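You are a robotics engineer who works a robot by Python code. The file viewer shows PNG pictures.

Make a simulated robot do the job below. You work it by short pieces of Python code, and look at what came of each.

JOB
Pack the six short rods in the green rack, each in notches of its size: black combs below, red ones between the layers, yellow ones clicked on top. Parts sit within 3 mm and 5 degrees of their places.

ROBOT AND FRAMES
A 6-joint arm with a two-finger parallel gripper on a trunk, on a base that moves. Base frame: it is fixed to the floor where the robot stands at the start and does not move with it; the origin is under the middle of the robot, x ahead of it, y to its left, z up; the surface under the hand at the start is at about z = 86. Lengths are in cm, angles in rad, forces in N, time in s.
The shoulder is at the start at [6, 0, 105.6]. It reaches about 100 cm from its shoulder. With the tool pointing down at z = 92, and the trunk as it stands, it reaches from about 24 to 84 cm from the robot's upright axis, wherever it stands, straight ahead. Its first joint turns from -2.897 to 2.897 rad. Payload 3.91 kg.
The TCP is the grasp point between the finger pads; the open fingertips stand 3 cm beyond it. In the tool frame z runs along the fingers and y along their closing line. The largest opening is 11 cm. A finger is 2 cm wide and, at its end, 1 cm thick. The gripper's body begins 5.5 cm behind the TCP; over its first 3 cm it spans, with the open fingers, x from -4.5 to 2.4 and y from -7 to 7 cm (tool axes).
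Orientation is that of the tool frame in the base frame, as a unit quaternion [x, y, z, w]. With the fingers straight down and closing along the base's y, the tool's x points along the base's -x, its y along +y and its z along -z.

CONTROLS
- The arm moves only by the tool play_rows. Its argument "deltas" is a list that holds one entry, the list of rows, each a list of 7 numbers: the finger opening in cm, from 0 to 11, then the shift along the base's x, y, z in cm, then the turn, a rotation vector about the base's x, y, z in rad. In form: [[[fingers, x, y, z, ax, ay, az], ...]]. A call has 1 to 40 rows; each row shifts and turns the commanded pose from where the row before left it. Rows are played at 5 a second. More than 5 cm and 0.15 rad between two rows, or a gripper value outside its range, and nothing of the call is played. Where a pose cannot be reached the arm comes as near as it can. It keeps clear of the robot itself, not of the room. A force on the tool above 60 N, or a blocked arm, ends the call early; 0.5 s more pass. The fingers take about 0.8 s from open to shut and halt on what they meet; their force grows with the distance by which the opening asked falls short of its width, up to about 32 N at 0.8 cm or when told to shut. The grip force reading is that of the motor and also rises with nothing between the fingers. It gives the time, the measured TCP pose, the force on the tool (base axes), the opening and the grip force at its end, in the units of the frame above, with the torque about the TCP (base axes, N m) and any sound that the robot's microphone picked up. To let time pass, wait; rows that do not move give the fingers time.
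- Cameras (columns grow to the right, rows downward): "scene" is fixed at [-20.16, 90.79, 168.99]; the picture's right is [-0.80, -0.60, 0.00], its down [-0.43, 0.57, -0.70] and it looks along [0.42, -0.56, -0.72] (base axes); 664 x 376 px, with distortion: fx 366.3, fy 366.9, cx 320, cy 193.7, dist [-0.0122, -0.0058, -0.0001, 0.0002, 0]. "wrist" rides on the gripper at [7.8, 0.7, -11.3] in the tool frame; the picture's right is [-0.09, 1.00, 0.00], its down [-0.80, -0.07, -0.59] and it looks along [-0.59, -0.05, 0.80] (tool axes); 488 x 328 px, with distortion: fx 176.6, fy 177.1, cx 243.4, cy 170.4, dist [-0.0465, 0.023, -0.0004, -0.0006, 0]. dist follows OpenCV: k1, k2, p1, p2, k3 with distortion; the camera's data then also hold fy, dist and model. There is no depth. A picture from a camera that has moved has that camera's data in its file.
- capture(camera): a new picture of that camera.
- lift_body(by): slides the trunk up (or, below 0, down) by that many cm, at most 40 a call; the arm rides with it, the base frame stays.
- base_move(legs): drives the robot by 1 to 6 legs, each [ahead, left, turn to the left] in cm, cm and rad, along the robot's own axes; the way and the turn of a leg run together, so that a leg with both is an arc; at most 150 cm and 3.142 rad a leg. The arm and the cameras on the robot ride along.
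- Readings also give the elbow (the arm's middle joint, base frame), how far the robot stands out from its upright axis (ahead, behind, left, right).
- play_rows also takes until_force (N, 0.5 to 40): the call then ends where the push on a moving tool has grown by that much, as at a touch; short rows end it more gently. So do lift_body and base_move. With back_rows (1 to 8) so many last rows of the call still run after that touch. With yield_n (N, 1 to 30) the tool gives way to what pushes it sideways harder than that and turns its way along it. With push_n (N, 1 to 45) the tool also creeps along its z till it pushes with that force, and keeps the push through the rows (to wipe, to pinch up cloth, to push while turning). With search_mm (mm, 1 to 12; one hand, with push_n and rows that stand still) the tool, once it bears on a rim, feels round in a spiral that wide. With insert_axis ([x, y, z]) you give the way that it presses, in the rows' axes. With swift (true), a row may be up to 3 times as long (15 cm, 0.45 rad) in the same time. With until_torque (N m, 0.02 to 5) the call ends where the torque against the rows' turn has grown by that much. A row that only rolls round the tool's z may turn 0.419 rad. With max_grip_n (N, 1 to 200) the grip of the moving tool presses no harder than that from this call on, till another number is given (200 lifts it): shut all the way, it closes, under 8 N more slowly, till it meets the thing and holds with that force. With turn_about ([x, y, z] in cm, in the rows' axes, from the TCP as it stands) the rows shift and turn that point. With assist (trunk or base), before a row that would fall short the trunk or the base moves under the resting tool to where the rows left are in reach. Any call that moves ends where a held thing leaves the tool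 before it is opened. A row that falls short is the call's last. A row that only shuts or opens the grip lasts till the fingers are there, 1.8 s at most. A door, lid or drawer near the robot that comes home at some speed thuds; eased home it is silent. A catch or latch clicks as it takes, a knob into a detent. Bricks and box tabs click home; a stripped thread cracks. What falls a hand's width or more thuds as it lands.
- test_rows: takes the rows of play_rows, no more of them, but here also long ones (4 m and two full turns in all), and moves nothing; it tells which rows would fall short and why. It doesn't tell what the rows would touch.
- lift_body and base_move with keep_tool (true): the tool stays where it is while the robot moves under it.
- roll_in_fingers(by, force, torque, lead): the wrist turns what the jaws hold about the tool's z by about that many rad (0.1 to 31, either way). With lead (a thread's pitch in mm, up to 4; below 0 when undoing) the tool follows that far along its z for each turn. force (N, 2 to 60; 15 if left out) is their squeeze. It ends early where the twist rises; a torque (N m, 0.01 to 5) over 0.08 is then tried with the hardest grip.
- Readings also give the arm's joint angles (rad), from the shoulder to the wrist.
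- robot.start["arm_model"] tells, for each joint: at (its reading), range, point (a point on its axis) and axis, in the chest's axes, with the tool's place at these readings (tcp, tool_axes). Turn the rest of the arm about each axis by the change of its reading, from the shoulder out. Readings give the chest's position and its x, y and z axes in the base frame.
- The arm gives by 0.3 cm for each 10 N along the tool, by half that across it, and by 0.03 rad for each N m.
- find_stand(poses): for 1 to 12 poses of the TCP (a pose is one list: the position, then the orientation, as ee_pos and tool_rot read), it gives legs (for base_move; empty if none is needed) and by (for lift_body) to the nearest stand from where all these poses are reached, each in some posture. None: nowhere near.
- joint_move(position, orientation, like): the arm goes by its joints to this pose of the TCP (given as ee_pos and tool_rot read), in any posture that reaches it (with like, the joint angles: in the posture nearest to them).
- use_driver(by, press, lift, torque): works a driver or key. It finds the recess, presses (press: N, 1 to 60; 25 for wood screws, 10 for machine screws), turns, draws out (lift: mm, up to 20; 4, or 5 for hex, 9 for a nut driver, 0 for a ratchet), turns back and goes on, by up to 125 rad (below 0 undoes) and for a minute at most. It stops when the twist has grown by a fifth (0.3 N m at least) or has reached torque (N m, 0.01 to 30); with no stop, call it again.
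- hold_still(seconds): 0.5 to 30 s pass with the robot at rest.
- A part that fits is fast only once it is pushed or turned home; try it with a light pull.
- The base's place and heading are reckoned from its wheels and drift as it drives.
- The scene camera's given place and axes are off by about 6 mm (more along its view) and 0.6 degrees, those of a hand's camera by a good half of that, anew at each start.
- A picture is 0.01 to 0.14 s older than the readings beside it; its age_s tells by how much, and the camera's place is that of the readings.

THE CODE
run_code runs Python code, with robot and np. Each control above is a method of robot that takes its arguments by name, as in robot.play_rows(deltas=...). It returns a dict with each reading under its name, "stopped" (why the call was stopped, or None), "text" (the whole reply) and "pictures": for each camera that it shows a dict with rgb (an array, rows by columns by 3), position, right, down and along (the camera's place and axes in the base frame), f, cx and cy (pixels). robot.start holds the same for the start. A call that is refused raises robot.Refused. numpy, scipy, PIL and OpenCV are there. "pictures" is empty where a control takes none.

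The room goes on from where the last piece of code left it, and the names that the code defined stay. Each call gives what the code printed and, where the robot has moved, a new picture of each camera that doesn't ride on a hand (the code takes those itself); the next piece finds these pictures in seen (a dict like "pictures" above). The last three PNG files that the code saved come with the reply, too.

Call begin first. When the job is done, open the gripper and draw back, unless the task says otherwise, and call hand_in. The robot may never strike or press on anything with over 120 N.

Request:
begin()

```text
The code runs in /workdir/runs/start0.
time: 0.0
ee_pos: [38.88, 0.4, 122.01]
tool_rot: [-0.001, 1.0, 0.001, 0.001]
force: [-0.2, -0.4, 1.1]
ft_torque: [0.02, -0.01, 0.0]
grip_width: 11.01
grasp_force: 0.0
joint angles: [-0.211, 0.033, 0.0, 1.576, 0.0, 1.534, 0.211]
elbow: [2.36, -0.71, 148.68]
trunk travel left (down, up): [-47.1, 6.9]
robot x, y, heading: [-0.07, 0.02, -0.003]
stands out: [43.4, 28.0, 28.0, 28.0]
chest position: [0.08, 0.1, 105.53]
chest axes: [[1.0, 0.0, -0.0001], [0.0, 1.0, -0.0001], [0.0001, 0.0001, 1.0]]
at 0 s; pictures: scene
```

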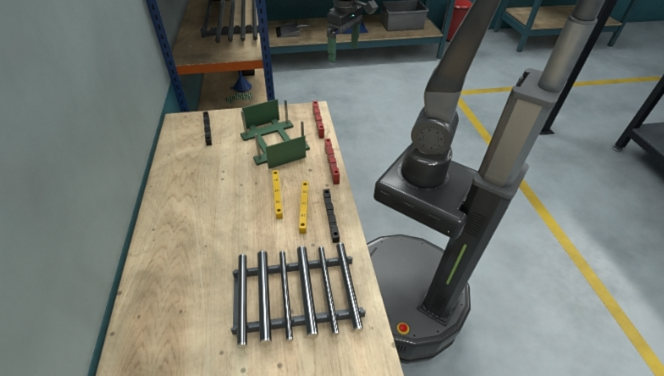

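```python
from PIL import Image
import cv2, json
print({k:(v if k!='pictures' else None) for k,v in robot.start.items()})
r=robot.capture(camera='wrist')
print(r['text'])
p=r['pictures']['wrist']
print({k:v for k,v in p.items() if k!='rgb'})
Image.fromarray(p['rgb']).resize((976*1,656*1),Image.LANCZOS).save('w.png')
s=robot.start['pictures']['scene']
print({k:v for k,v in s.items() if k!='rgb'})
Image.fromarray(s['rgb'][80:376,170:400]).resize((230*4,296*4),Image.LANCZOS).save('s.png')
```

```text
{'stopped': None, 'text': 'time: 0.0\nee_pos: [38.88, 0.4, 122.01]\ntool_rot: [-0.001, 1.0, 0.001, 0.001]\nforce: [-0.2, -0.4, 1.1]\nft_torque: [0.02, -0.01, 0.0]\ngrip_width: 11.01\ngrasp_force: 0.0\njoint angles: [-0.211, 0.033, 0.0, 1.576, 0.0, 1.534, 0.211]\nelbow: [2.36, -0.71, 148.68]\ntrunk travel left (down, up): [-47.1, 6.9]\nrobot x, y, heading: [-0.07, 0.02, -0.003]\nstands out: [43.4, 28.0, 28.0, 28.0]\nchest position: [0.08, 0.1, 105.53]\nchest axes: [[1.0, 0.0, -0.0001], [0.0, 1.0, -0.0001], [0.0001, 0.0001, 1.0]]', 'time': 0.0, 'ee_pos': [38.88, 0.4, 122.01], 'tool_rot': [-0.001, 1.0, 0.001, 0.001], 'force': [-0.2, -0.4, 1.1], 'ft_torque': [0.02, -0.01, 0.0], 'grip_width': 11.01, 'grasp_force': 0.0, 'joint angles': [-0.211, 0.033, 0.0, 1.576, 0.0, 1.534, 0.211], 'elbow': [2.36, -0.71, 148.68], 'trunk travel left (down, up)': [-47.1, 6.9], 'robot x, y, heading': [-0.07, 0.02, -0.003], 'stands out': [43.4, 28.0, 28.0, 28.0], 'chest position': [0.08, 0.1, 105.53], 'chest axes': [[1.0, 0.0, -0.0001], [0.0, 1.0, -0.0001], [0.0001, 0.0001, 1.0]], 'pictures': None, 'arm_model': {'at': [-0.21049, 0.03229, 0.0, 1.57533, 0.0, 1.53397, 0.21031], 'range': [[-2.86234, 2.86234], [-1.46608, 2.05949], [0.0, 0.0], [0.03491, 2.6529], [-2.86234, 2.86234], [-2.00713, 2.00713], [-3.00197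, 3.00197]], 'point': [[5.99, -0.01, -17.99], [5.99, -0.01, 0.01], [6.39, 0.08, 12.91], [2.46, -0.76, 43.15], [13.53, 1.6, 37.73], [38.82, 0.35, 36.83], [38.82, 0.35, 29.83]], 'axis': [[0.0001, 0.0001, -1.0], [-0.2089, 0.9779, 0.0], [0.0, 0.0, 0.0], [-0.2089, 0.9779, 0.0], [0.9773, 0.2088, -0.0367], [-0.2089, 0.9779, 0.0], [0.0002, 0.0, -1.0]], 'slides': [False, False, False, False, False, False, False], 'tcp': [38.82, 0.35, 16.33], 'tool_axes': [[-1.0, -0.0001, -0.0002], [-0.0001, 1.0, 0.0], [0.0002, 0.0, -1.0]]}}
taken
{'position': array([ 31.03,   0.9 , 133.05]), 'right': array([8.700e-02, 9.962e-01, 7.000e-04]), 'down': array([ 0.8008, -0.0703,  0.5949]), 'along': array([ 0.5926, -0.0511, -0.8038]), 'f': 176.6, 'cx': 243.4, 'cy': 170.4, 'fy': 177.1, 'dist': array([-0.0465,  0.023 , -0.0004, -0.0006,  0.    ]), 'model': 'radial', 'age_s': 0.106}
{'position': array([-20.16,  90.79, 168.99]), 'right': array([-0.7995, -0.6007,  0.    ]), 'down': array([-0.4302,  0.5725, -0.6979]), 'along': array([ 0.4193, -0.558 , -0.7162]), 'f': 366.3, 'cx': 320.0, 'cy': 193.7, 'fy': 366.9, 'dist': array([-0.0122, -0.0058, -0.0001,  0.0002,  0.    ]), 'model': 'radial', 'age_s': 0.084}
at 0 s; pictures: w.png, s.png
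```

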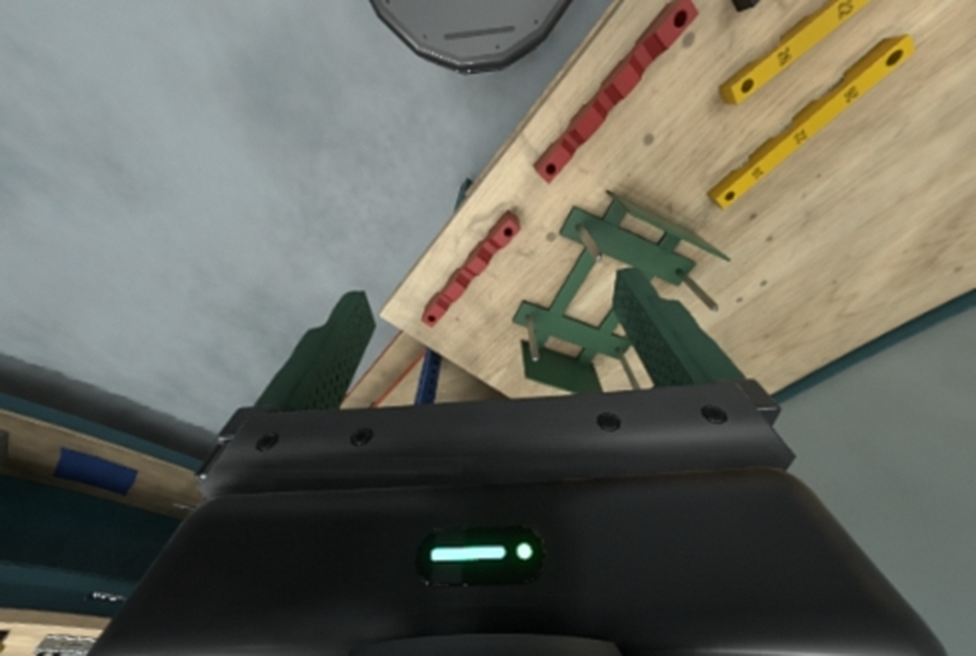

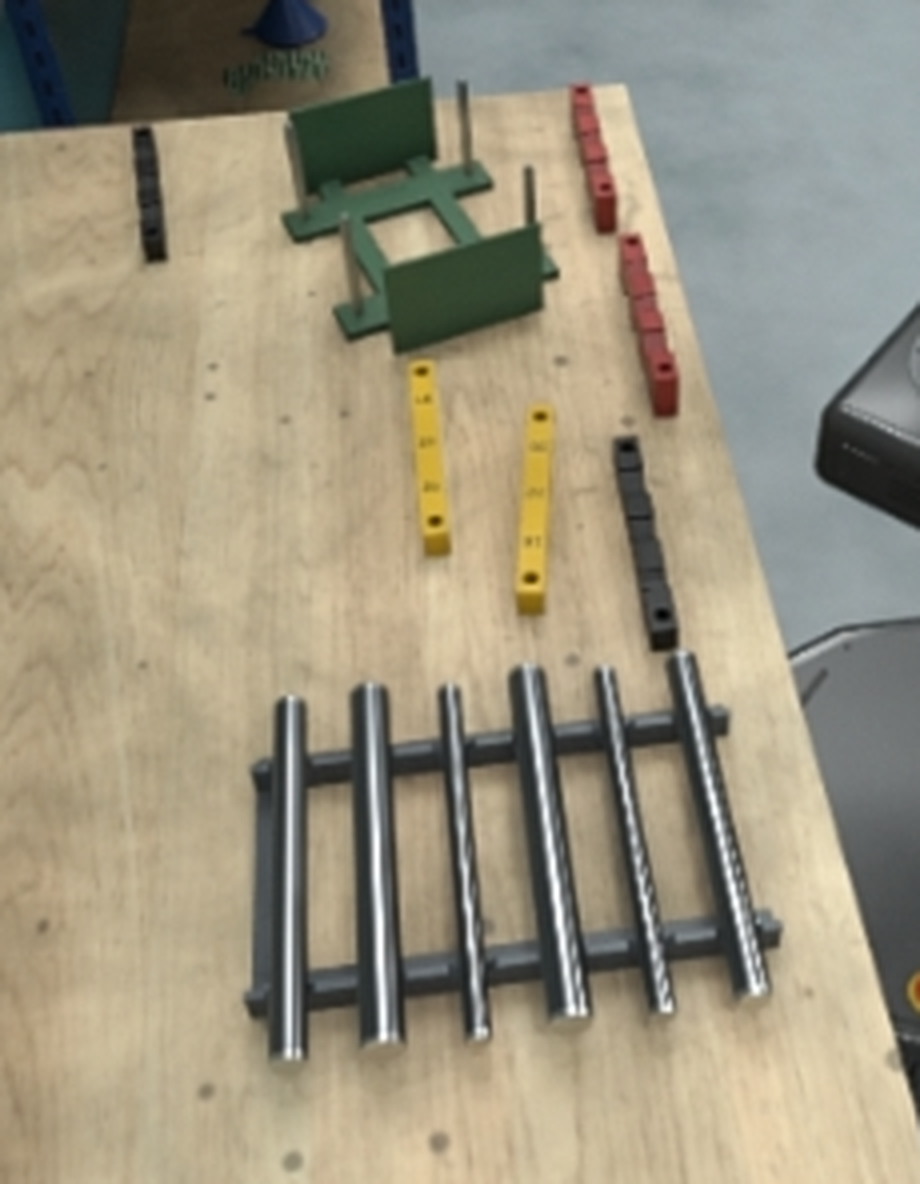

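```python
from scipy.spatial.transform import Rotation as Rot
import time
np.set_printoptions(precision=3,suppress=True,linewidth=160)
def K_(p): return np.array([[p['f'],0,p['cx']],[0,p['fy'],p['cy']],[0,0,1.]])
def Rc(p): return np.array([p['right'],p['down'],p['along']],float).T
def ray(p,uv):
    uv=np.array(uv,float).reshape(-1,1,2)
    n=cv2.undistortPointsIter(uv,K_(p),np.array(p['dist'],float),None,None,(3,50,1e-9)).reshape(-1,2)
    d=np.c_[n,np.ones(len(n))]@Rc(p).T
    return d
def bp(p,uv,z):
    d=ray(p,uv);o=np.array(p['position'],float)
    t=(z-o[2])/d[:,2]
    return o+d*t[:,None]
def proj(p,X):
    X=np.array(X,float).reshape(-1,3)
    c=(X-np.array(p['position']))@Rc(p)
    x=c[:,0]/c[:,2];y=c[:,1]/c[:,2]
    k1,k2,p1,p2,k3=p['dist'];r2=x*x+y*y
    f=1+k1*r2+k2*r2**2+k3*r2**3
    xd=x*f+2*p1*x*y+p2*(r2+2*x*x);yd=y*f+p1*(r2+2*y*y)+2*p2*x*y
    return np.c_[xd*p['f']+p['cx'],yd*p['fy']+p['cy']]
def ortho(p,x0,x1,y0,y1,z,res=10):
    # picture: up=+x, left=+y
    xs=np.arange(x1,x0,-1/res);ys=np.arange(y1,y0,-1/res)
    X,Y=np.meshgrid(xs,ys,indexing='ij')
    uv=proj(p,np.c_[X.ravel(),Y.ravel(),np.full(X.size,z)]).astype(np.float32)
    return cv2.remap(p['rgb'],uv[:,0].reshape(X.shape),uv[:,1].reshape(X.shape),cv2.INTER_CUBIC)
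s0=robot.start['pictures']['scene']; w0=p
o=ortho(s0,-30,90,-40,90,86,8)
o=o.copy()
for x in range(-30,91,10):
    cv2.line(o,(0,(90-x)*8),(o.shape[1],(90-x)*8),(255,255,255),1);cv2.putText(o,str(x),(0,(90-x)*8),0,.5,(0,255,255),1)
for y in range(-40,91,10):
    cv2.line(o,((90-y)*8,0),((90-y)*8,o.shape[0]),(255,255,255),1);cv2.putText(o,str(y),((90-y)*8,15),0,.5,(0,255,255),1)
Image.fromarray(o).save('s.png')
```

```text
at 0 s; pictures: s.png
```

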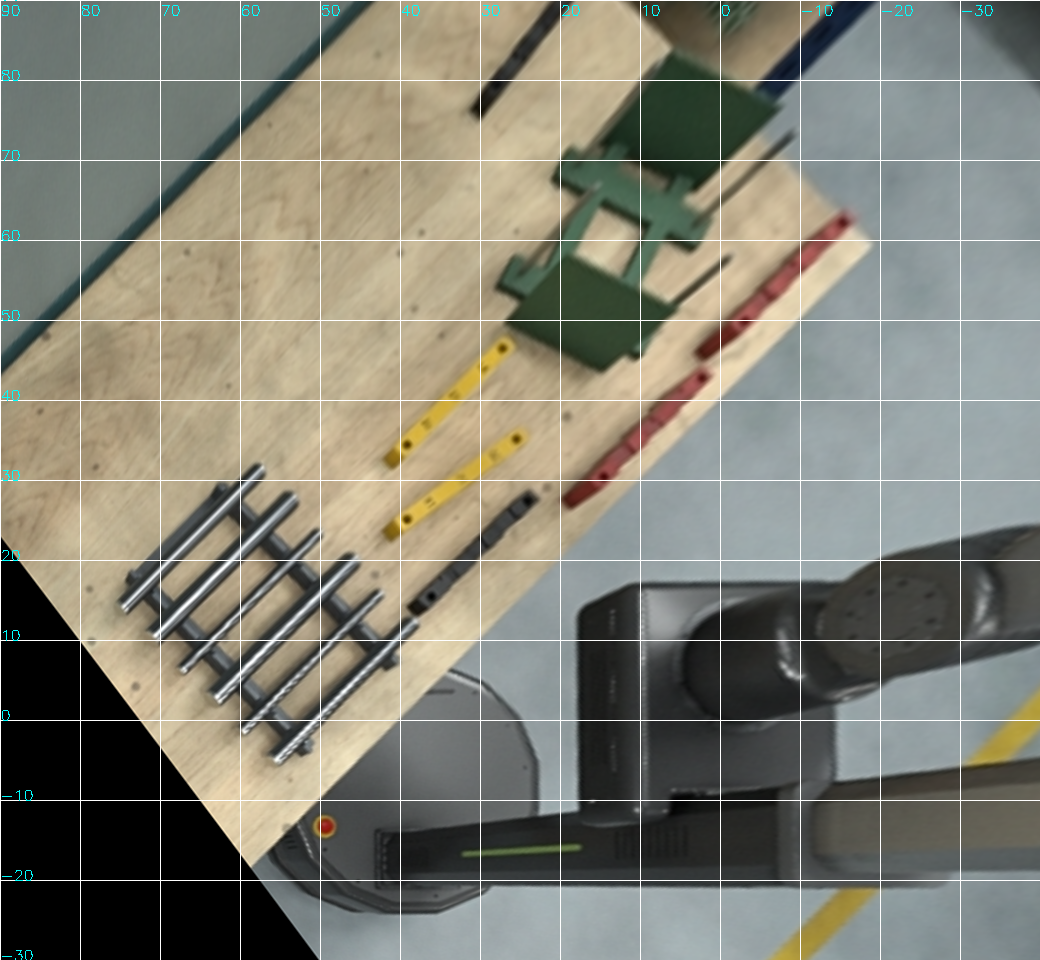

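```python
R0=Rot.from_matrix(np.array([[-1,0,0],[0,1,0],[0,0,-1.]]))
def TR(yaw,tilt=0,roll=0):
    return Rot.from_euler('z',yaw,degrees=True)*Rot.from_euler('y',tilt,degrees=True)*Rot.from_euler('x',roll,degrees=True)*R0
ST={'r':robot.start,'g':11.0}
def upd(r):
    if 'ee_pos' in r: ST['r']=r
    return r
def cur():
    r=ST['r']; return np.array(r['ee_pos'],float),Rot.from_quat(r['tool_rot'])
def mkrows(p0,q0,p1,q1,g,step=4.0,astep=0.12):
    d=np.array(p1,float)-p0; rv=(q1*q0.inv()).as_rotvec()
    n=int(max(1,np.ceil(np.linalg.norm(d)/step),np.ceil(np.linalg.norm(rv)/astep)))
    return [[g]+list(d/n)+list(rv/n)]*n
def brief(r):
    p,q=cur()
    e=(q*R0.inv()).as_euler('ZYX',degrees=True)
    print('t',r.get('time'),'pos',p,'ypr',e,'F',r.get('force'),'T',r.get('ft_torque'),'w',r.get('grip_width'),'gf',r.get('grasp_force'),'stop',r.get('stopped'), {k:v for k,v in r.items() if 'sound' in k or 'heard' in k})
def play(rows,**kw):
    rows=[[float(x) for x in r] for r in rows]
    r=None
    for i in range(0,len(rows),40):
        r=upd(robot.play_rows(deltas=[rows[i:i+40]],**kw))
        ST['g']=rows[min(i+39,len(rows)-1)][0]
        if r['stopped']: break
    return r
def goto(p1,q1=None,g=None,step=4.0,astep=0.12,quiet=False,**kw):
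    p0,q0=cur()
    if q1 is None:q1=q0
    if g is None:g=ST['g']
    r=play(mkrows(p0,q0,p1,q1,g,step,astep),**kw)
    if not quiet or r['stopped']: brief(r)
    return r
def test(p1,q1):
    p0,q0=cur()
    r=robot.test_rows(deltas=[[[ST['g']]+[float(x) for x in list(np.array(p1)-p0)+list((q1*q0.inv()).as_rotvec())]]])
    print(r['text']);return r
PICS=[]
def snap(name=None,scale=2,wait=True):
    if wait: upd(robot.hold_still(seconds=0.5))
    p=robot.capture(camera='wrist')['pictures']['wrist']
    p['tcp'],p['q']=cur(); p['joints']=ST['r']['joint angles']; p['w']=ST['r']['grip_width']
    PICS.append(p)
    if name: Image.fromarray(p['rgb']).resize((488*scale,328*scale),Image.LANCZOS).save(name)
    return p
test([55,12,112],TR(0,15))
r=goto([55,12,112],TR(0,15))
print(r['text'])
p=snap('a.png')
print({k:v for k,v in p.items() if k!='rgb'})
```

```text
every row is in reach
t 2.5 pos [ 55.15  11.83 111.85] ypr [ 0.    14.947  0.   ] F [-0.4, 0.5, -0.7] T [0.01, -0.01, -0.02] w 11.01 gf 0.0 stop None {}
time: 2.5
ee_pos: [55.15, 11.83, 111.85]
tool_rot: [0.0, 0.991, 0.0, -0.13]
force: [-0.4, 0.5, -0.7]
ft_torque: [0.01, -0.01, -0.02]
grip_width: 11.01
grasp_force: 0.0
joint angles: [-0.333, 0.616, 0.0, 1.134, 0.084, 1.637, 0.328]
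elbow: [25.64, 6.82, 143.59]
joints allow a turn about the tool's z of: [2.618, -3.316]
trunk travel left (down, up): [-47.1, 6.9]
robot x, y, heading: [-0.07, 0.02, -0.003]
stands out: [65.8, 28.0, 28.0, 28.0]
chest position: [0.05, -0.06, 105.48]
chest axes: [[1.0, 0.0, -0.0012], [0.0, 1.0, -0.0005], [0.0012, 0.0005, 1.0]]
{'position': array([ 50.51,  12.58, 124.59]), 'right': array([ 0.085,  0.996, -0.024]), 'down': array([ 0.927, -0.07 ,  0.367]), 'along': array([ 0.364, -0.053, -0.93 ]), 'f': 176.6, 'cx': 243.4, 'cy': 170.4, 'fy': 177.1, 'dist': array([-0.046,  0.023, -0.   , -0.001,  0.   ]), 'model': 'radial', 'age_s': 0.105, 'tcp': array([ 55.14,  11.82, 111.85]), 'q': Rotation.from_matrix(array([[-0.966,  0.   , -0.258],
                            [ 0.   ,  1.   ,  0.   ],
                            [ 0.258,  0.   , -0.966]])), 'joints': [-0.333, 0.616, 0.0, 1.134, 0.084, 1.637, 0.328], 'w': 11.01}
at 3 s; pictures: scene, a.png
```

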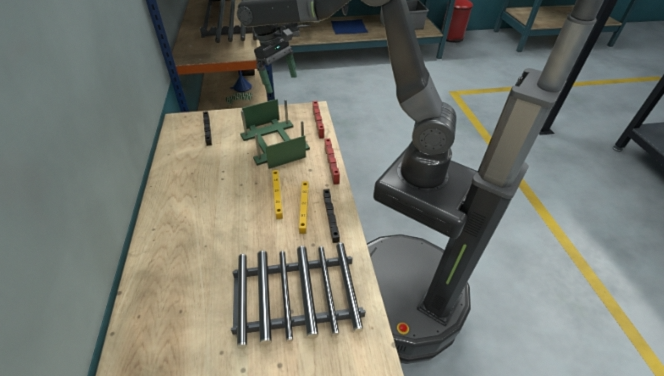

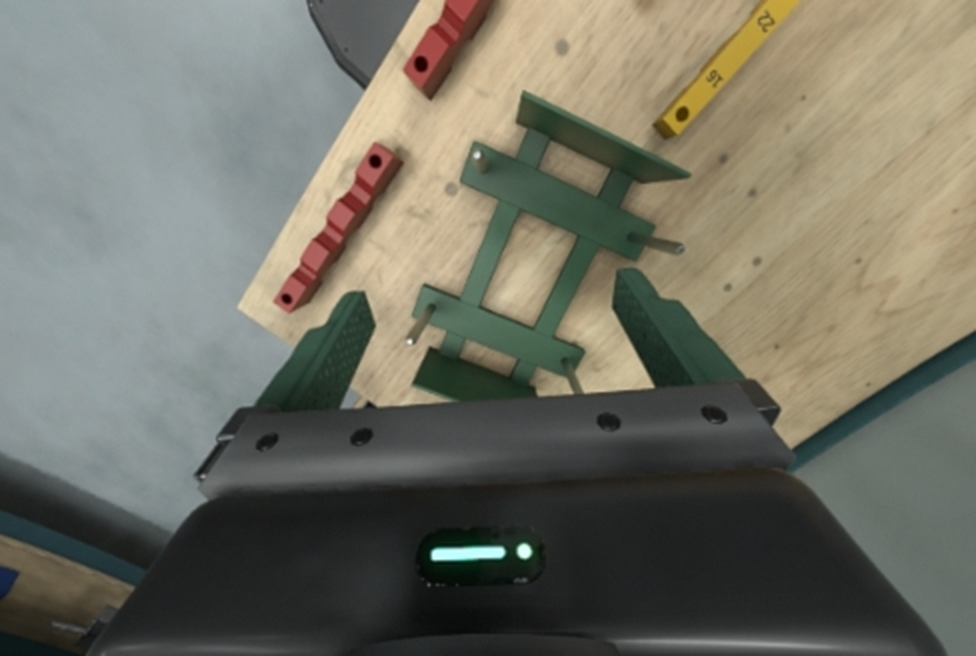

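```python
goto([64,10,110],TR(-25,20)); snap('a.png')
goto([60,22,110],TR(25,20)); snap('b.png')
goto([55,0,110],TR(-60,10)); snap('c.png')
```

```text
t 4.3 pos [ 63.82  10.04 110.06] ypr [-24.854  20.21    0.15 ] F [-0.1, 0.0, -0.1] T [0.02, -0.01, 0.01] w 11.01 gf 0.1 stop None {}
t 6.9 pos [ 60.09  22.08 110.  ] ypr [24.942 20.01  -0.298] F [0.1, 0.8, 0.5] T [-0.05, -0.03, 0.02] w 11.01 gf 0.2 stop None {}
t 10.8 pos [ 55.    -0.12 109.99] ypr [-60.128  10.233   0.043] F [0.1, -0.7, -0.7] T [0.0, -0.01, -0.04] w 11.01 gf 0.1 stop None {}
at 11 s; pictures: scene, a.png, b.png, c.png
```

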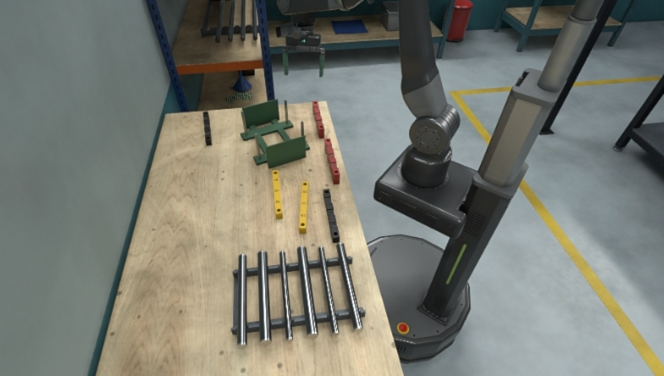

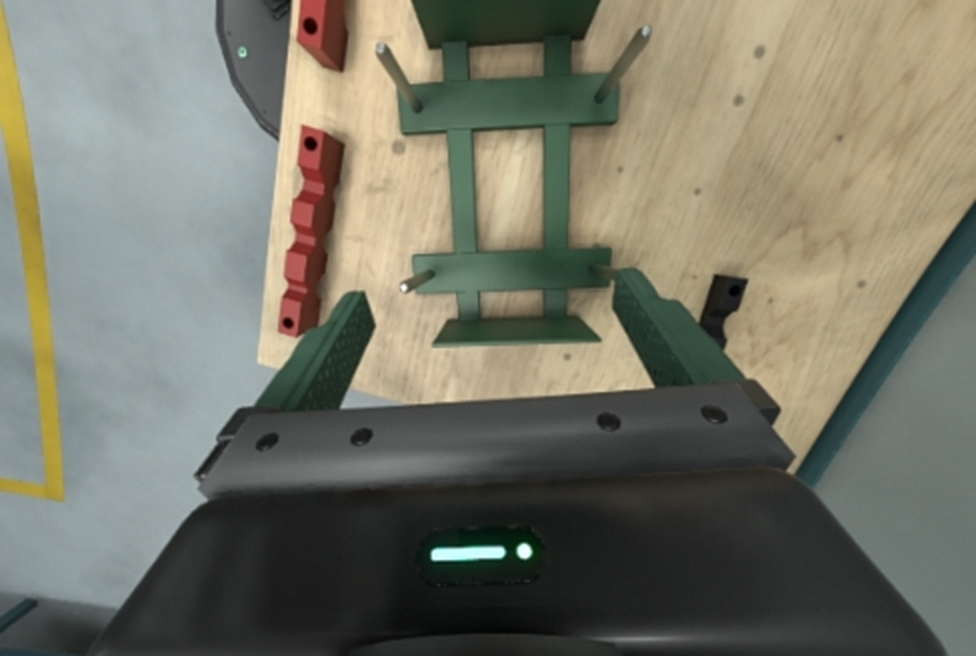

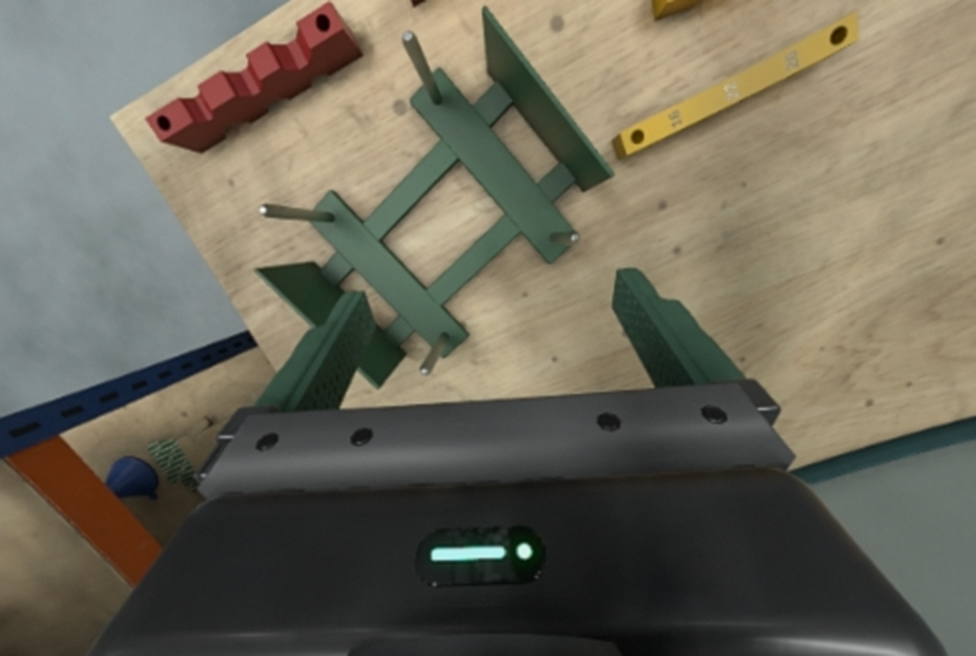

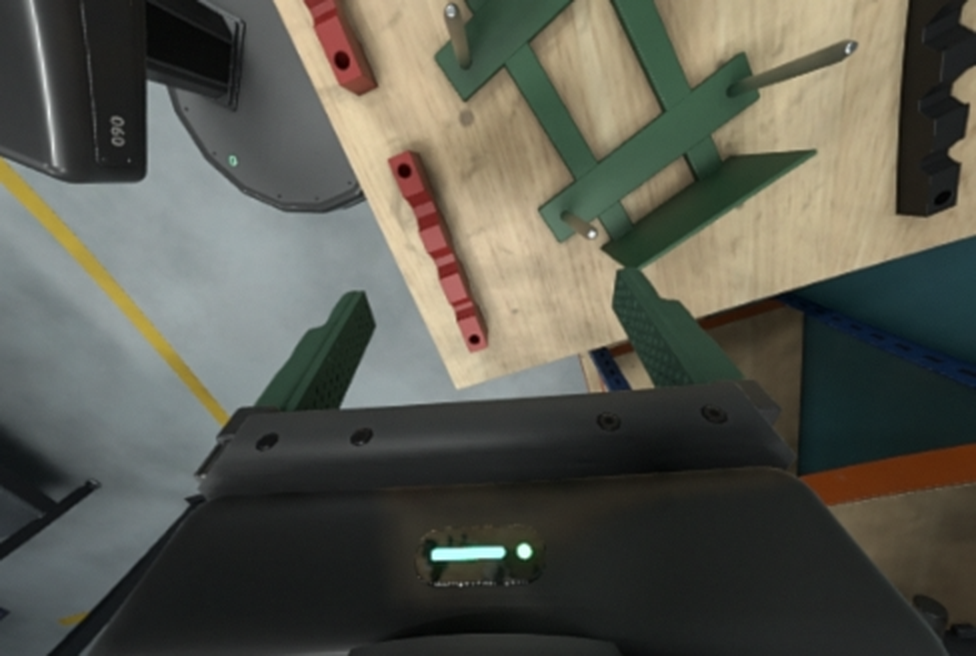

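```python
goto([42,18,110],TR(0,15)); snap('a.png')
goto([36,36,106],TR(45,15)); snap('b.png')
goto([18,60,108],TR(45,20)); snap('c.png')
```

```text
t 14.0 pos [ 41.81  18.06 110.11] ypr [ 0.102 14.818 -0.102] F [0.8, -0.4, 0.2] T [-0.01, 0.01, 0.02] w 11.01 gf 0.0 stop None {}
t 16.4 pos [ 35.98  35.91 105.96] ypr [44.874 15.22   0.191] F [0.4, -0.7, 0.1] T [0.04, 0.01, -0.01] w 11.01 gf 0.0 stop None {}
t 19.6 pos [ 18.16  60.04 108.  ] ypr [44.966 19.914 -0.236] F [1.0, -0.4, -0.4] T [-0.02, -0.03, 0.03] w 11.01 gf 0.1 stop None {}
at 20 s; pictures: scene, a.png, b.png, c.png
```

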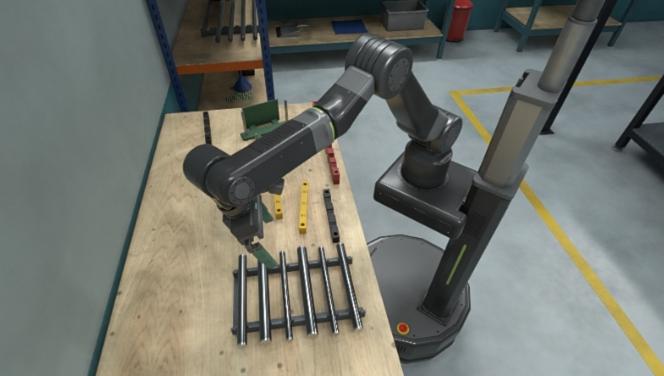

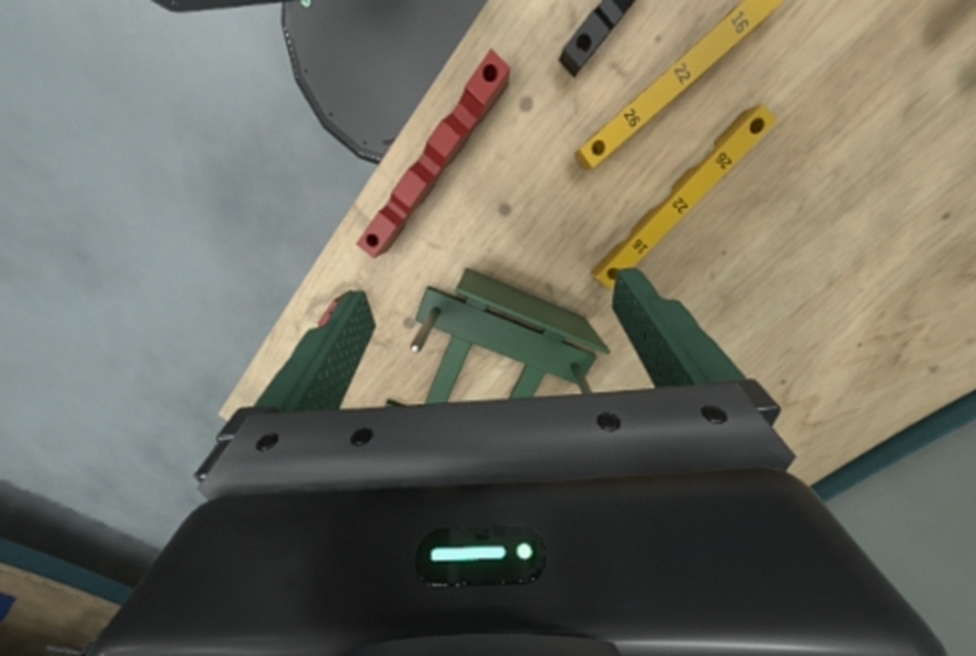

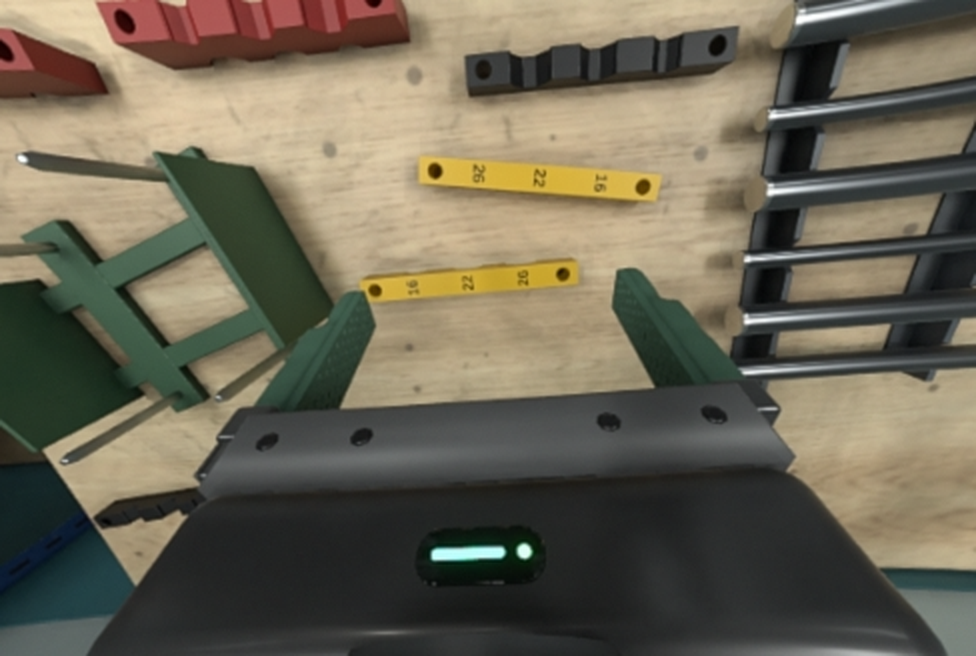

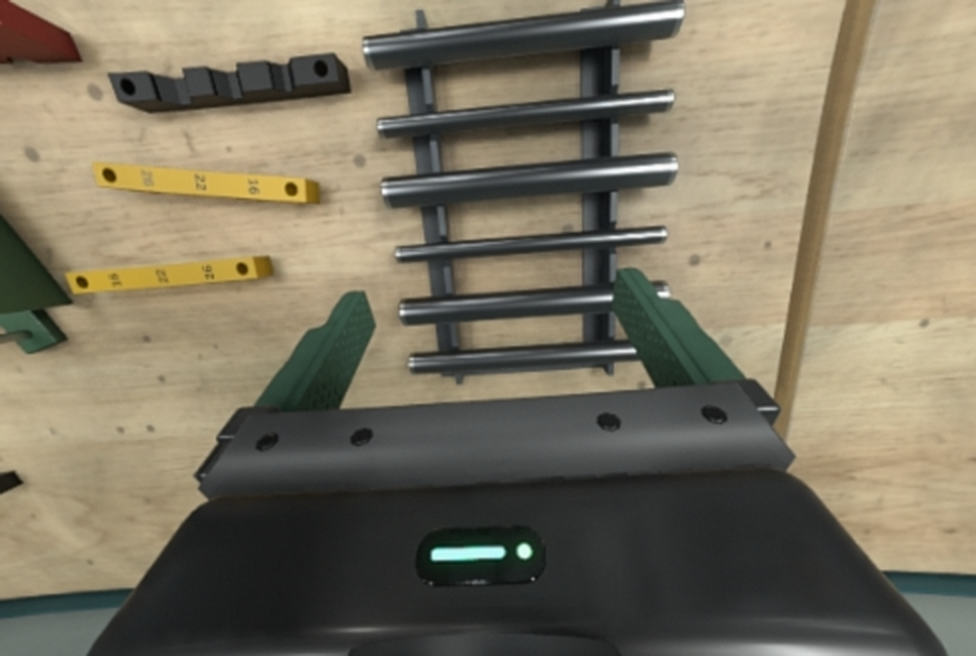

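```python
goto([20,52,108],TR(100,15)); snap('a.png')
goto([24,42,105],TR(135,10)); snap('b.png')
goto([42,38,104],TR(90,25)); snap('c.png')
print(ST['r']['joint angles'])
```

```text
t 22.5 pos [ 20.03  52.13 107.86] ypr [100.475  14.938  -0.018] F [0.2, 0.2, 1.2] T [0.01, -0.01, -0.02] w 11.01 gf 0.1 stop None {}
t 24.7 pos [ 23.99  42.08 105.11] ypr [135.252   9.994  -0.143] F [0.3, -0.1, -0.1] T [-0.03, 0.0, 0.01] w 11.01 gf 0.0 stop None {}
t 27.0 pos [ 41.87  37.89 103.9 ] ypr [89.737 24.91   0.689] F [-0.6, -0.7, 0.7] T [0.01, -0.01, 0.0] w 11.01 gf 0.1 stop None {}
[-1.018, 0.777, 0.0, 1.189, -0.215, 1.555, -0.506]
at 27 s; pictures: scene, a.png, b.png, c.png
```

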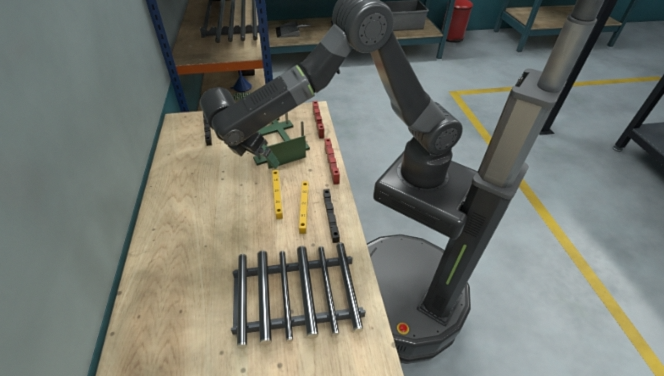

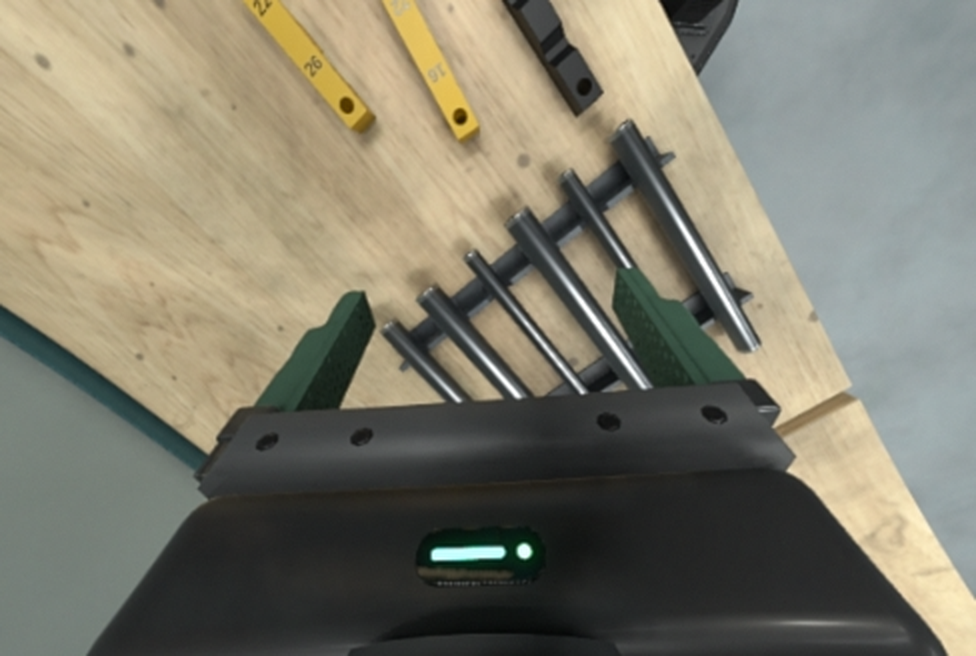

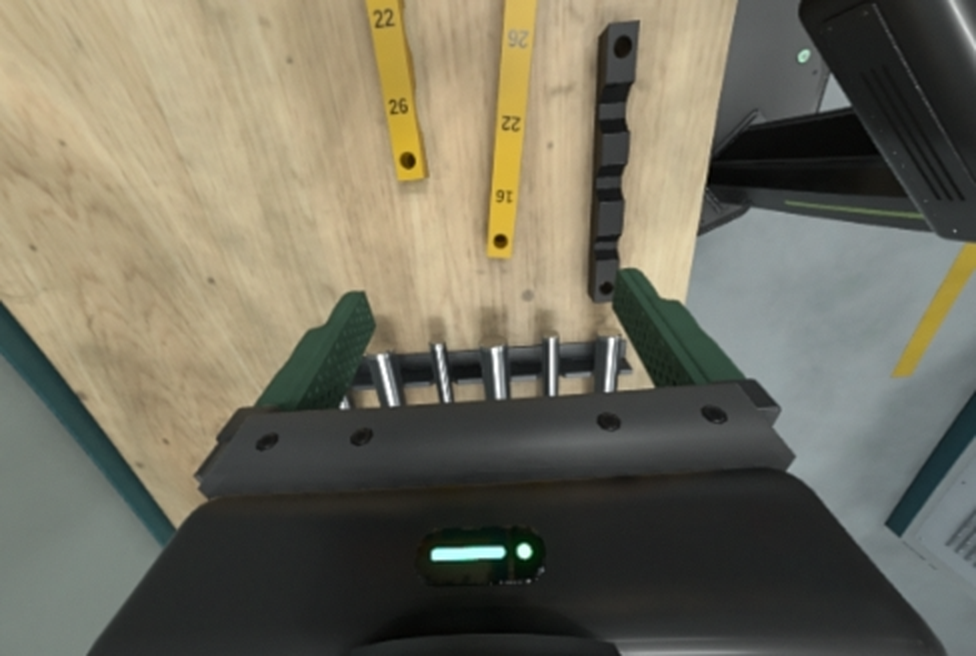

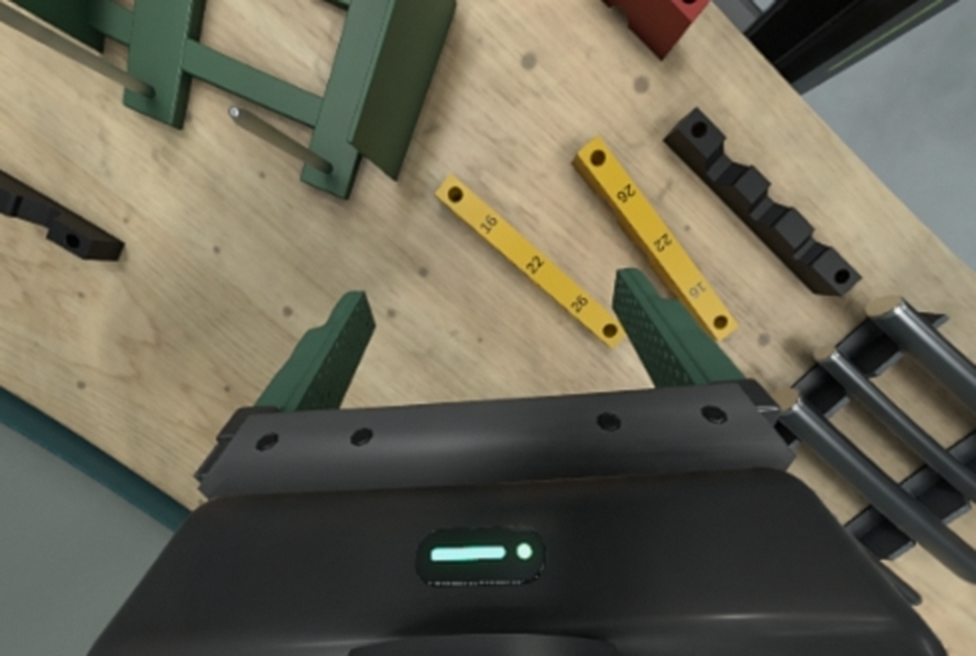

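```python
from scipy.optimize import least_squares
def gmask():
    m=np.ones((328,488),np.uint8)
    poly=np.array([[0,328],[40,328],[95,240],[112,200],[128,195],[148,165],[175,142],[186,142],[192,165],[178,200],[320,190],[302,150],[305,130],[322,130],[345,148],[375,186],[395,195],[405,240],[488,320],[488,328]])
    cv2.fillPoly(m,[poly],0)
    m[:3]=0;m[:,:3]=0;m[:,-3:]=0
    return m
GM=gmask()
def woodmask(p):
    hsv=cv2.cvtColor(cv2.GaussianBlur(p['rgb'],(3,3),0),cv2.COLOR_RGB2HSV)
    m=((hsv[...,0]>10)&(hsv[...,0]<28)&(hsv[...,1]>25)&(hsv[...,1]<125)&(hsv[...,2]>90)).astype(np.uint8)
    m=cv2.morphologyEx(m,cv2.MORPH_CLOSE,np.ones((3,3),np.uint8))
    return cv2.erode(m*GM,np.ones((5,5),np.uint8))
RES=8;X0,X1,Y0,Y1=-10,100,-25,85
def orth2(p,z):
    xs=np.arange(X1,X0,-1/RES);ys=np.arange(Y1,Y0,-1/RES)
    X,Y=np.meshgrid(xs,ys,indexing='ij')
    P=np.c_[X.ravel(),Y.ravel(),np.full(X.size,z)]
    c=(P-p['position'])@Rc(p)
    ok=(c[:,2]>5)&(np.hypot(c[:,0],c[:,1])/np.maximum(c[:,2],1e-3)<1.8)&(np.linalg.norm(c,axis=1)<55)
    uv=proj(p,P).astype(np.float32);uv[~ok]=-10
    u=uv[:,0].reshape(X.shape);v=uv[:,1].reshape(X.shape)
    g=cv2.cvtColor(p['rgb'],cv2.COLOR_RGB2GRAY).astype(np.float32)
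    G=cv2.remap(g,u,v,cv2.INTER_CUBIC)
    M=cv2.remap(woodmask(p),u,v,cv2.INTER_NEAREST)
    Mf=M.astype(np.float32)
    G=cv2.GaussianBlur(G,(0,0),1.0)-cv2.GaussianBlur(G*Mf,(0,0),6)/(cv2.GaussianBlur(Mf,(0,0),6)+1e-6)
    return G*Mf,M
def o2w(rc,z): 
    rc=np.array(rc,float).reshape(-1,2);return np.c_[X1-rc[:,0]/RES,Y1-rc[:,1]/RES,np.full(len(rc),z)]
def matchall(ps,z,S=10,H=16,thr=0.7,raw=None):
    O=[orth2(p,z) for p in ps];out=[]
    E=[cv2.erode(o[1],np.ones((2*H+1,2*H+1),np.uint8)) for o in O]
    for i in range(len(ps)):
        pts=cv2.goodFeaturesToTrack(O[i][0],150,0.01,14,mask=E[i],blockSize=15)
        if pts is None: continue
        for (c,r_) in pts[:,0].astype(int):
            if min(r_,c)<H+S or max(r_,c)>O[i][0].shape[0]-H-S-2: continue
            T=O[i][0][r_-H:r_+H+1,c-H:c+H+1]
            for j in range(len(ps)):
                if j==i or not E[j][r_,c]: continue
                W=O[j][0][r_-H-S:r_+H+S+1,c-H-S:c+H+S+1]
                m=cv2.matchTemplate(W,T,cv2.TM_CCOEFF_NORMED)
                a,b=np.unravel_index(m.argmax(),m.shape)
                if m[a,b]<thr or min(a,b)==0 or max(a,b)==2*S: continue
                g=np.array([m[a+1,b]-m[a-1,b],m[a,b+1]-m[a,b-1]])/2
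                Hh=np.array([[m[a+1,b]-2*m[a,b]+m[a-1,b],(m[a+1,b+1]-m[a+1,b-1]-m[a-1,b+1]+m[a-1,b-1])/4],[0,m[a,b+1]-2*m[a,b]+m[a,b-1]]]);Hh[1,0]=Hh[0,1]
                ev=np.linalg.eigvalsh(-Hh)
                if ev[0]<0.015: continue
                d=-np.linalg.solve(Hh,g)
                if abs(d).max()>1: continue
                ui=proj(ps[i],o2w([r_,c],z))[0];uj=proj(ps[j],o2w([r_+a-S+d[0],c+b-S+d[1]],z))[0]
                out.append([i,j,*ui,*uj,m[a,b]])
    return np.array(out)
t=time.time();MM=matchall(PICS,86);print(len(MM),time.time()-t)
import collections
print(collections.Counter((int(a),int(b)) for a,b in MM[:,:2] if a<b))
# mount as given, from each picture
for p in PICS[:4]:
    Rt=p['q'].as_matrix();print(Rt.T@(p['position']-p['tcp']),(Rt.T@Rc(p)).T.ravel())
```

```text
1308 3.6240148544311523
Counter({(7, 8): 63, (2, 7): 58, (2, 8): 43, (2, 4): 40, (1, 9): 39, (0, 2): 34, (2, 9): 30, (0, 7): 27, (5, 9): 22, (0, 4): 21, (6, 7): 19, (0, 9): 17, (0, 1): 16, (2, 6): 15, (5, 7): 15, (5, 6): 14, (0, 5): 13, (0, 6): 13, (2, 5): 13, (6, 9): 13, (2, 3): 12, (1, 2): 11, (0, 8): 10, (5, 8): 10, (4, 5): 9, (6, 8): 9, (7, 9): 9, (0, 3): 8, (4, 7): 8, (1, 3): 6, (4, 8): 6, (4, 9): 5, (8, 9): 3, (4, 6): 1})
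[  7.759   0.76  -11.115] [-0.088  0.996  0.001 -0.801 -0.07  -0.594 -0.592 -0.053  0.804]
[  7.615   0.808 -11.154] [-0.088  0.996 -0.001 -0.802 -0.071 -0.593 -0.591 -0.052  0.805]
[  7.909   0.538 -11.374] [-0.086  0.996  0.    -0.801 -0.069 -0.594 -0.592 -0.051  0.804]
[  7.971   0.685 -11.313] [-0.087  0.996  0.001 -0.801 -0.069 -0.595 -0.593 -0.052  0.804]
at 27 s; pictures: none, as the robot has not moved
```

```python
for p in PICS:
    Rt=p['q'].as_matrix();print(Rt.T@(p['position']-p['tcp']),p['position']-p['tcp']-Rt@np.array([7.8,.7,-11.3]),p['tcp'])
MOUNT_R=Rot.from_matrix(np.mean([p['q'].as_matrix().T@Rc(p) for p in PICS],0)).as_matrix()
MOUNT_T=np.array([7.8,.7,-11.3])
def normc(p,uv):
    uv=np.array(uv,float).reshape(-1,1,2)
    n=cv2.undistortPointsIter(uv,K_(p),np.array(p['dist'],float),None,None,(3,50,1e-9)).reshape(-1,2)
    return np.c_[n,np.ones(len(n))]
def fit(ps,MM,mode,sp,sr,verbose=True):
    I=MM[:,0].astype(int);J=MM[:,1].astype(int)
    ni=normc(ps[0],MM[:,2:4]);nj=normc(ps[0],MM[:,4:6]);n=len(ps)
    Rg=np.array([Rot.from_matrix(Rc(p)).as_matrix() for p in ps])
    if mode=='cam': Pg=np.array([p['position'] for p in ps])
    else: Pg=np.array([p['tcp']+Rg[k]@MOUNT_R.T@MOUNT_T for k,p in enumerate(ps)])
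    def poses(x):
        e=x[9:].reshape(n,6)
        R=Rot.from_rotvec(e[:,3:]).as_matrix()@Rg@Rot.from_rotvec(x[3:6]).as_matrix()
        P=Pg+Rg@x[:3]+e[:,:3]
        return R,P
    def res(x):
        R,P=poses(x)
        d=np.einsum('nab,nb->na',R[I],ni);o=P[I]
        nn=np.array([-x[7],-x[8],1.]);c=x[6]-x[7]*40-x[8]*25
        t=(c-o@nn)/(d@nn);X=o+d*t[:,None]
        cc=np.einsum('nba,nb->na',R[J],X-P[J])
        r=(cc[:,:2]/cc[:,2:]-nj[:,:2])*177/0.3
        r=r/np.sqrt(np.sqrt(1+(r**2).sum(1,keepdims=True)/2))
        e=x[9:].reshape(n,6)
        return np.r_[r.ravel()*0.5,(e[:,:3]/sp).ravel(),(e[:,3:]/sr).ravel(),x[:3]/0.35,x[3:6]/0.007,x[7:9]/0.002]
    x0=np.zeros(9+6*n);x0[6]=86
    s=least_squares(res,x0,x_scale='jac')
    x=s.x;r=res(x)[:2*len(MM)]
    C=np.linalg.inv(s.jac.T@s.jac)
    if verbose:
        print(mode,sp,'cost',s.cost,'med px',np.median(abs(r))*.6,'t',x[:3],'r deg',np.degrees(x[3:6]),'z',x[6:9]*[1,1000,1000],'sd',np.sqrt(np.diag(C))[:7])
    return x,poses(x)
for mode in ['cam','tcp']:
    x,_=fit(PICS,MM,mode,0.001,0.00001)
    x,_=fit(PICS,MM,mode,0.1,0.002)
    print(x[9:].reshape(-1,6)*[1,1,1,57.3,57.3,57.3])
```

```text
[  7.759   0.76  -11.115] [-0.008  0.06  -0.189] [ 55.14  11.82 111.85]
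[  7.615   0.808 -11.154] [ 0.157  0.046 -0.201] [ 63.84  10.04 110.03]
[  7.909   0.538 -11.374] [-0.002 -0.179  0.108] [ 60.09  22.1  110.  ]
[  7.971   0.685 -11.313] [-0.096  0.136  0.043] [ 55.01  -0.11 109.98]
[  7.706   0.518 -11.265] [ 0.082 -0.182 -0.058] [ 41.82  18.05 110.11]
[  7.987   0.518 -11.218] [-0.016 -0.271 -0.032] [ 36.01  35.93 106.  ]
[  7.9     0.744 -11.181] [-0.126 -0.065 -0.078] [ 18.15  60.04 107.99]
[  7.938   0.586 -11.255] [ 0.138 -0.122 -0.008] [ 20.03  52.12 107.9 ]
[  7.842   0.876 -11.192] [-0.081 -0.167 -0.1  ] [ 23.99  42.06 105.12]
[  7.989   0.483 -11.215] [ 0.216 -0.209  0.   ] [ 41.88  37.94 103.94]
cam 0.001 cost 411.75917499204246 med px 0.2753912416003573 t [ 0.039 -0.104 -0.385] r deg [ 0.013 -0.304  0.198] z [86.405  2.966  0.941] sd [0.015 0.027 0.04  0.001 0.    0.    0.041]
cam 0.1 cost 40.043149163986136 med px 0.04534519217330025 t [ 0.035 -0.087 -0.024] r deg [ 0.117 -0.191  0.091] z [86.028 -0.02   1.318] sd [0.062 0.118 0.269 0.001 0.001 0.002 0.295]
[[ 0.022 -0.036  0.093 -0.014 -0.002  0.028]
 [-0.056 -0.046  0.096  0.007  0.063  0.051]
 [ 0.001  0.051 -0.066 -0.053 -0.012 -0.033]
 [ 0.043 -0.05  -0.006 -0.035 -0.028  0.004]
 [-0.085  0.071 -0.051  0.026  0.044 -0.04 ]
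 [ 0.044  0.083 -0.045  0.038 -0.05   0.107]
 [-0.009 -0.061  0.008  0.01  -0.    -0.042]
 [-0.059 -0.041  0.009 -0.046  0.019 -0.034]
 [ 0.074  0.006  0.049 -0.02   0.    -0.056]
 [ 0.025  0.023 -0.088  0.047  0.006  0.008]]
tcp 0.001 cost 337.7945567578484 med px 0.2076842383732923 t [-0.089 -0.048  0.091] r deg [ 0.356 -0.11   0.226] z [86.006 -4.983  2.048] sd [0.015 0.027 0.039 0.001 0.    0.    0.04 ]
tcp 0.1 cost 38.90570490525404 med px 0.04516837977656442 t [ 0.016 -0.192 -0.031] r deg [ 0.117 -0.257  0.191] z [86.087  0.14   1.429] sd [0.062 0.118 0.269 0.001 0.001 0.002 0.295]
[[ 0.     0.076 -0.016 -0.009 -0.005  0.031]
 [ 0.035  0.007 -0.028  0.017 -0.004  0.049]
 [-0.014 -0.02   0.097 -0.047  0.006 -0.029]
 [-0.06   0.006  0.048 -0.001  0.049  0.007]
 [-0.005  0.01  -0.029  0.003 -0.003 -0.052]
 [ 0.026 -0.001 -0.026 -0.008 -0.044  0.091]
 [-0.033 -0.006 -0.023  0.056  0.027 -0.046]
 [ 0.003  0.007  0.025 -0.04  -0.002 -0.03 ]
 [-0.101 -0.056  0.008 -0.024  0.04  -0.053]
 [ 0.149 -0.023 -0.056  0.017 -0.011  0.008]]
at 27 s; pictures: none, as the robot has not moved
```

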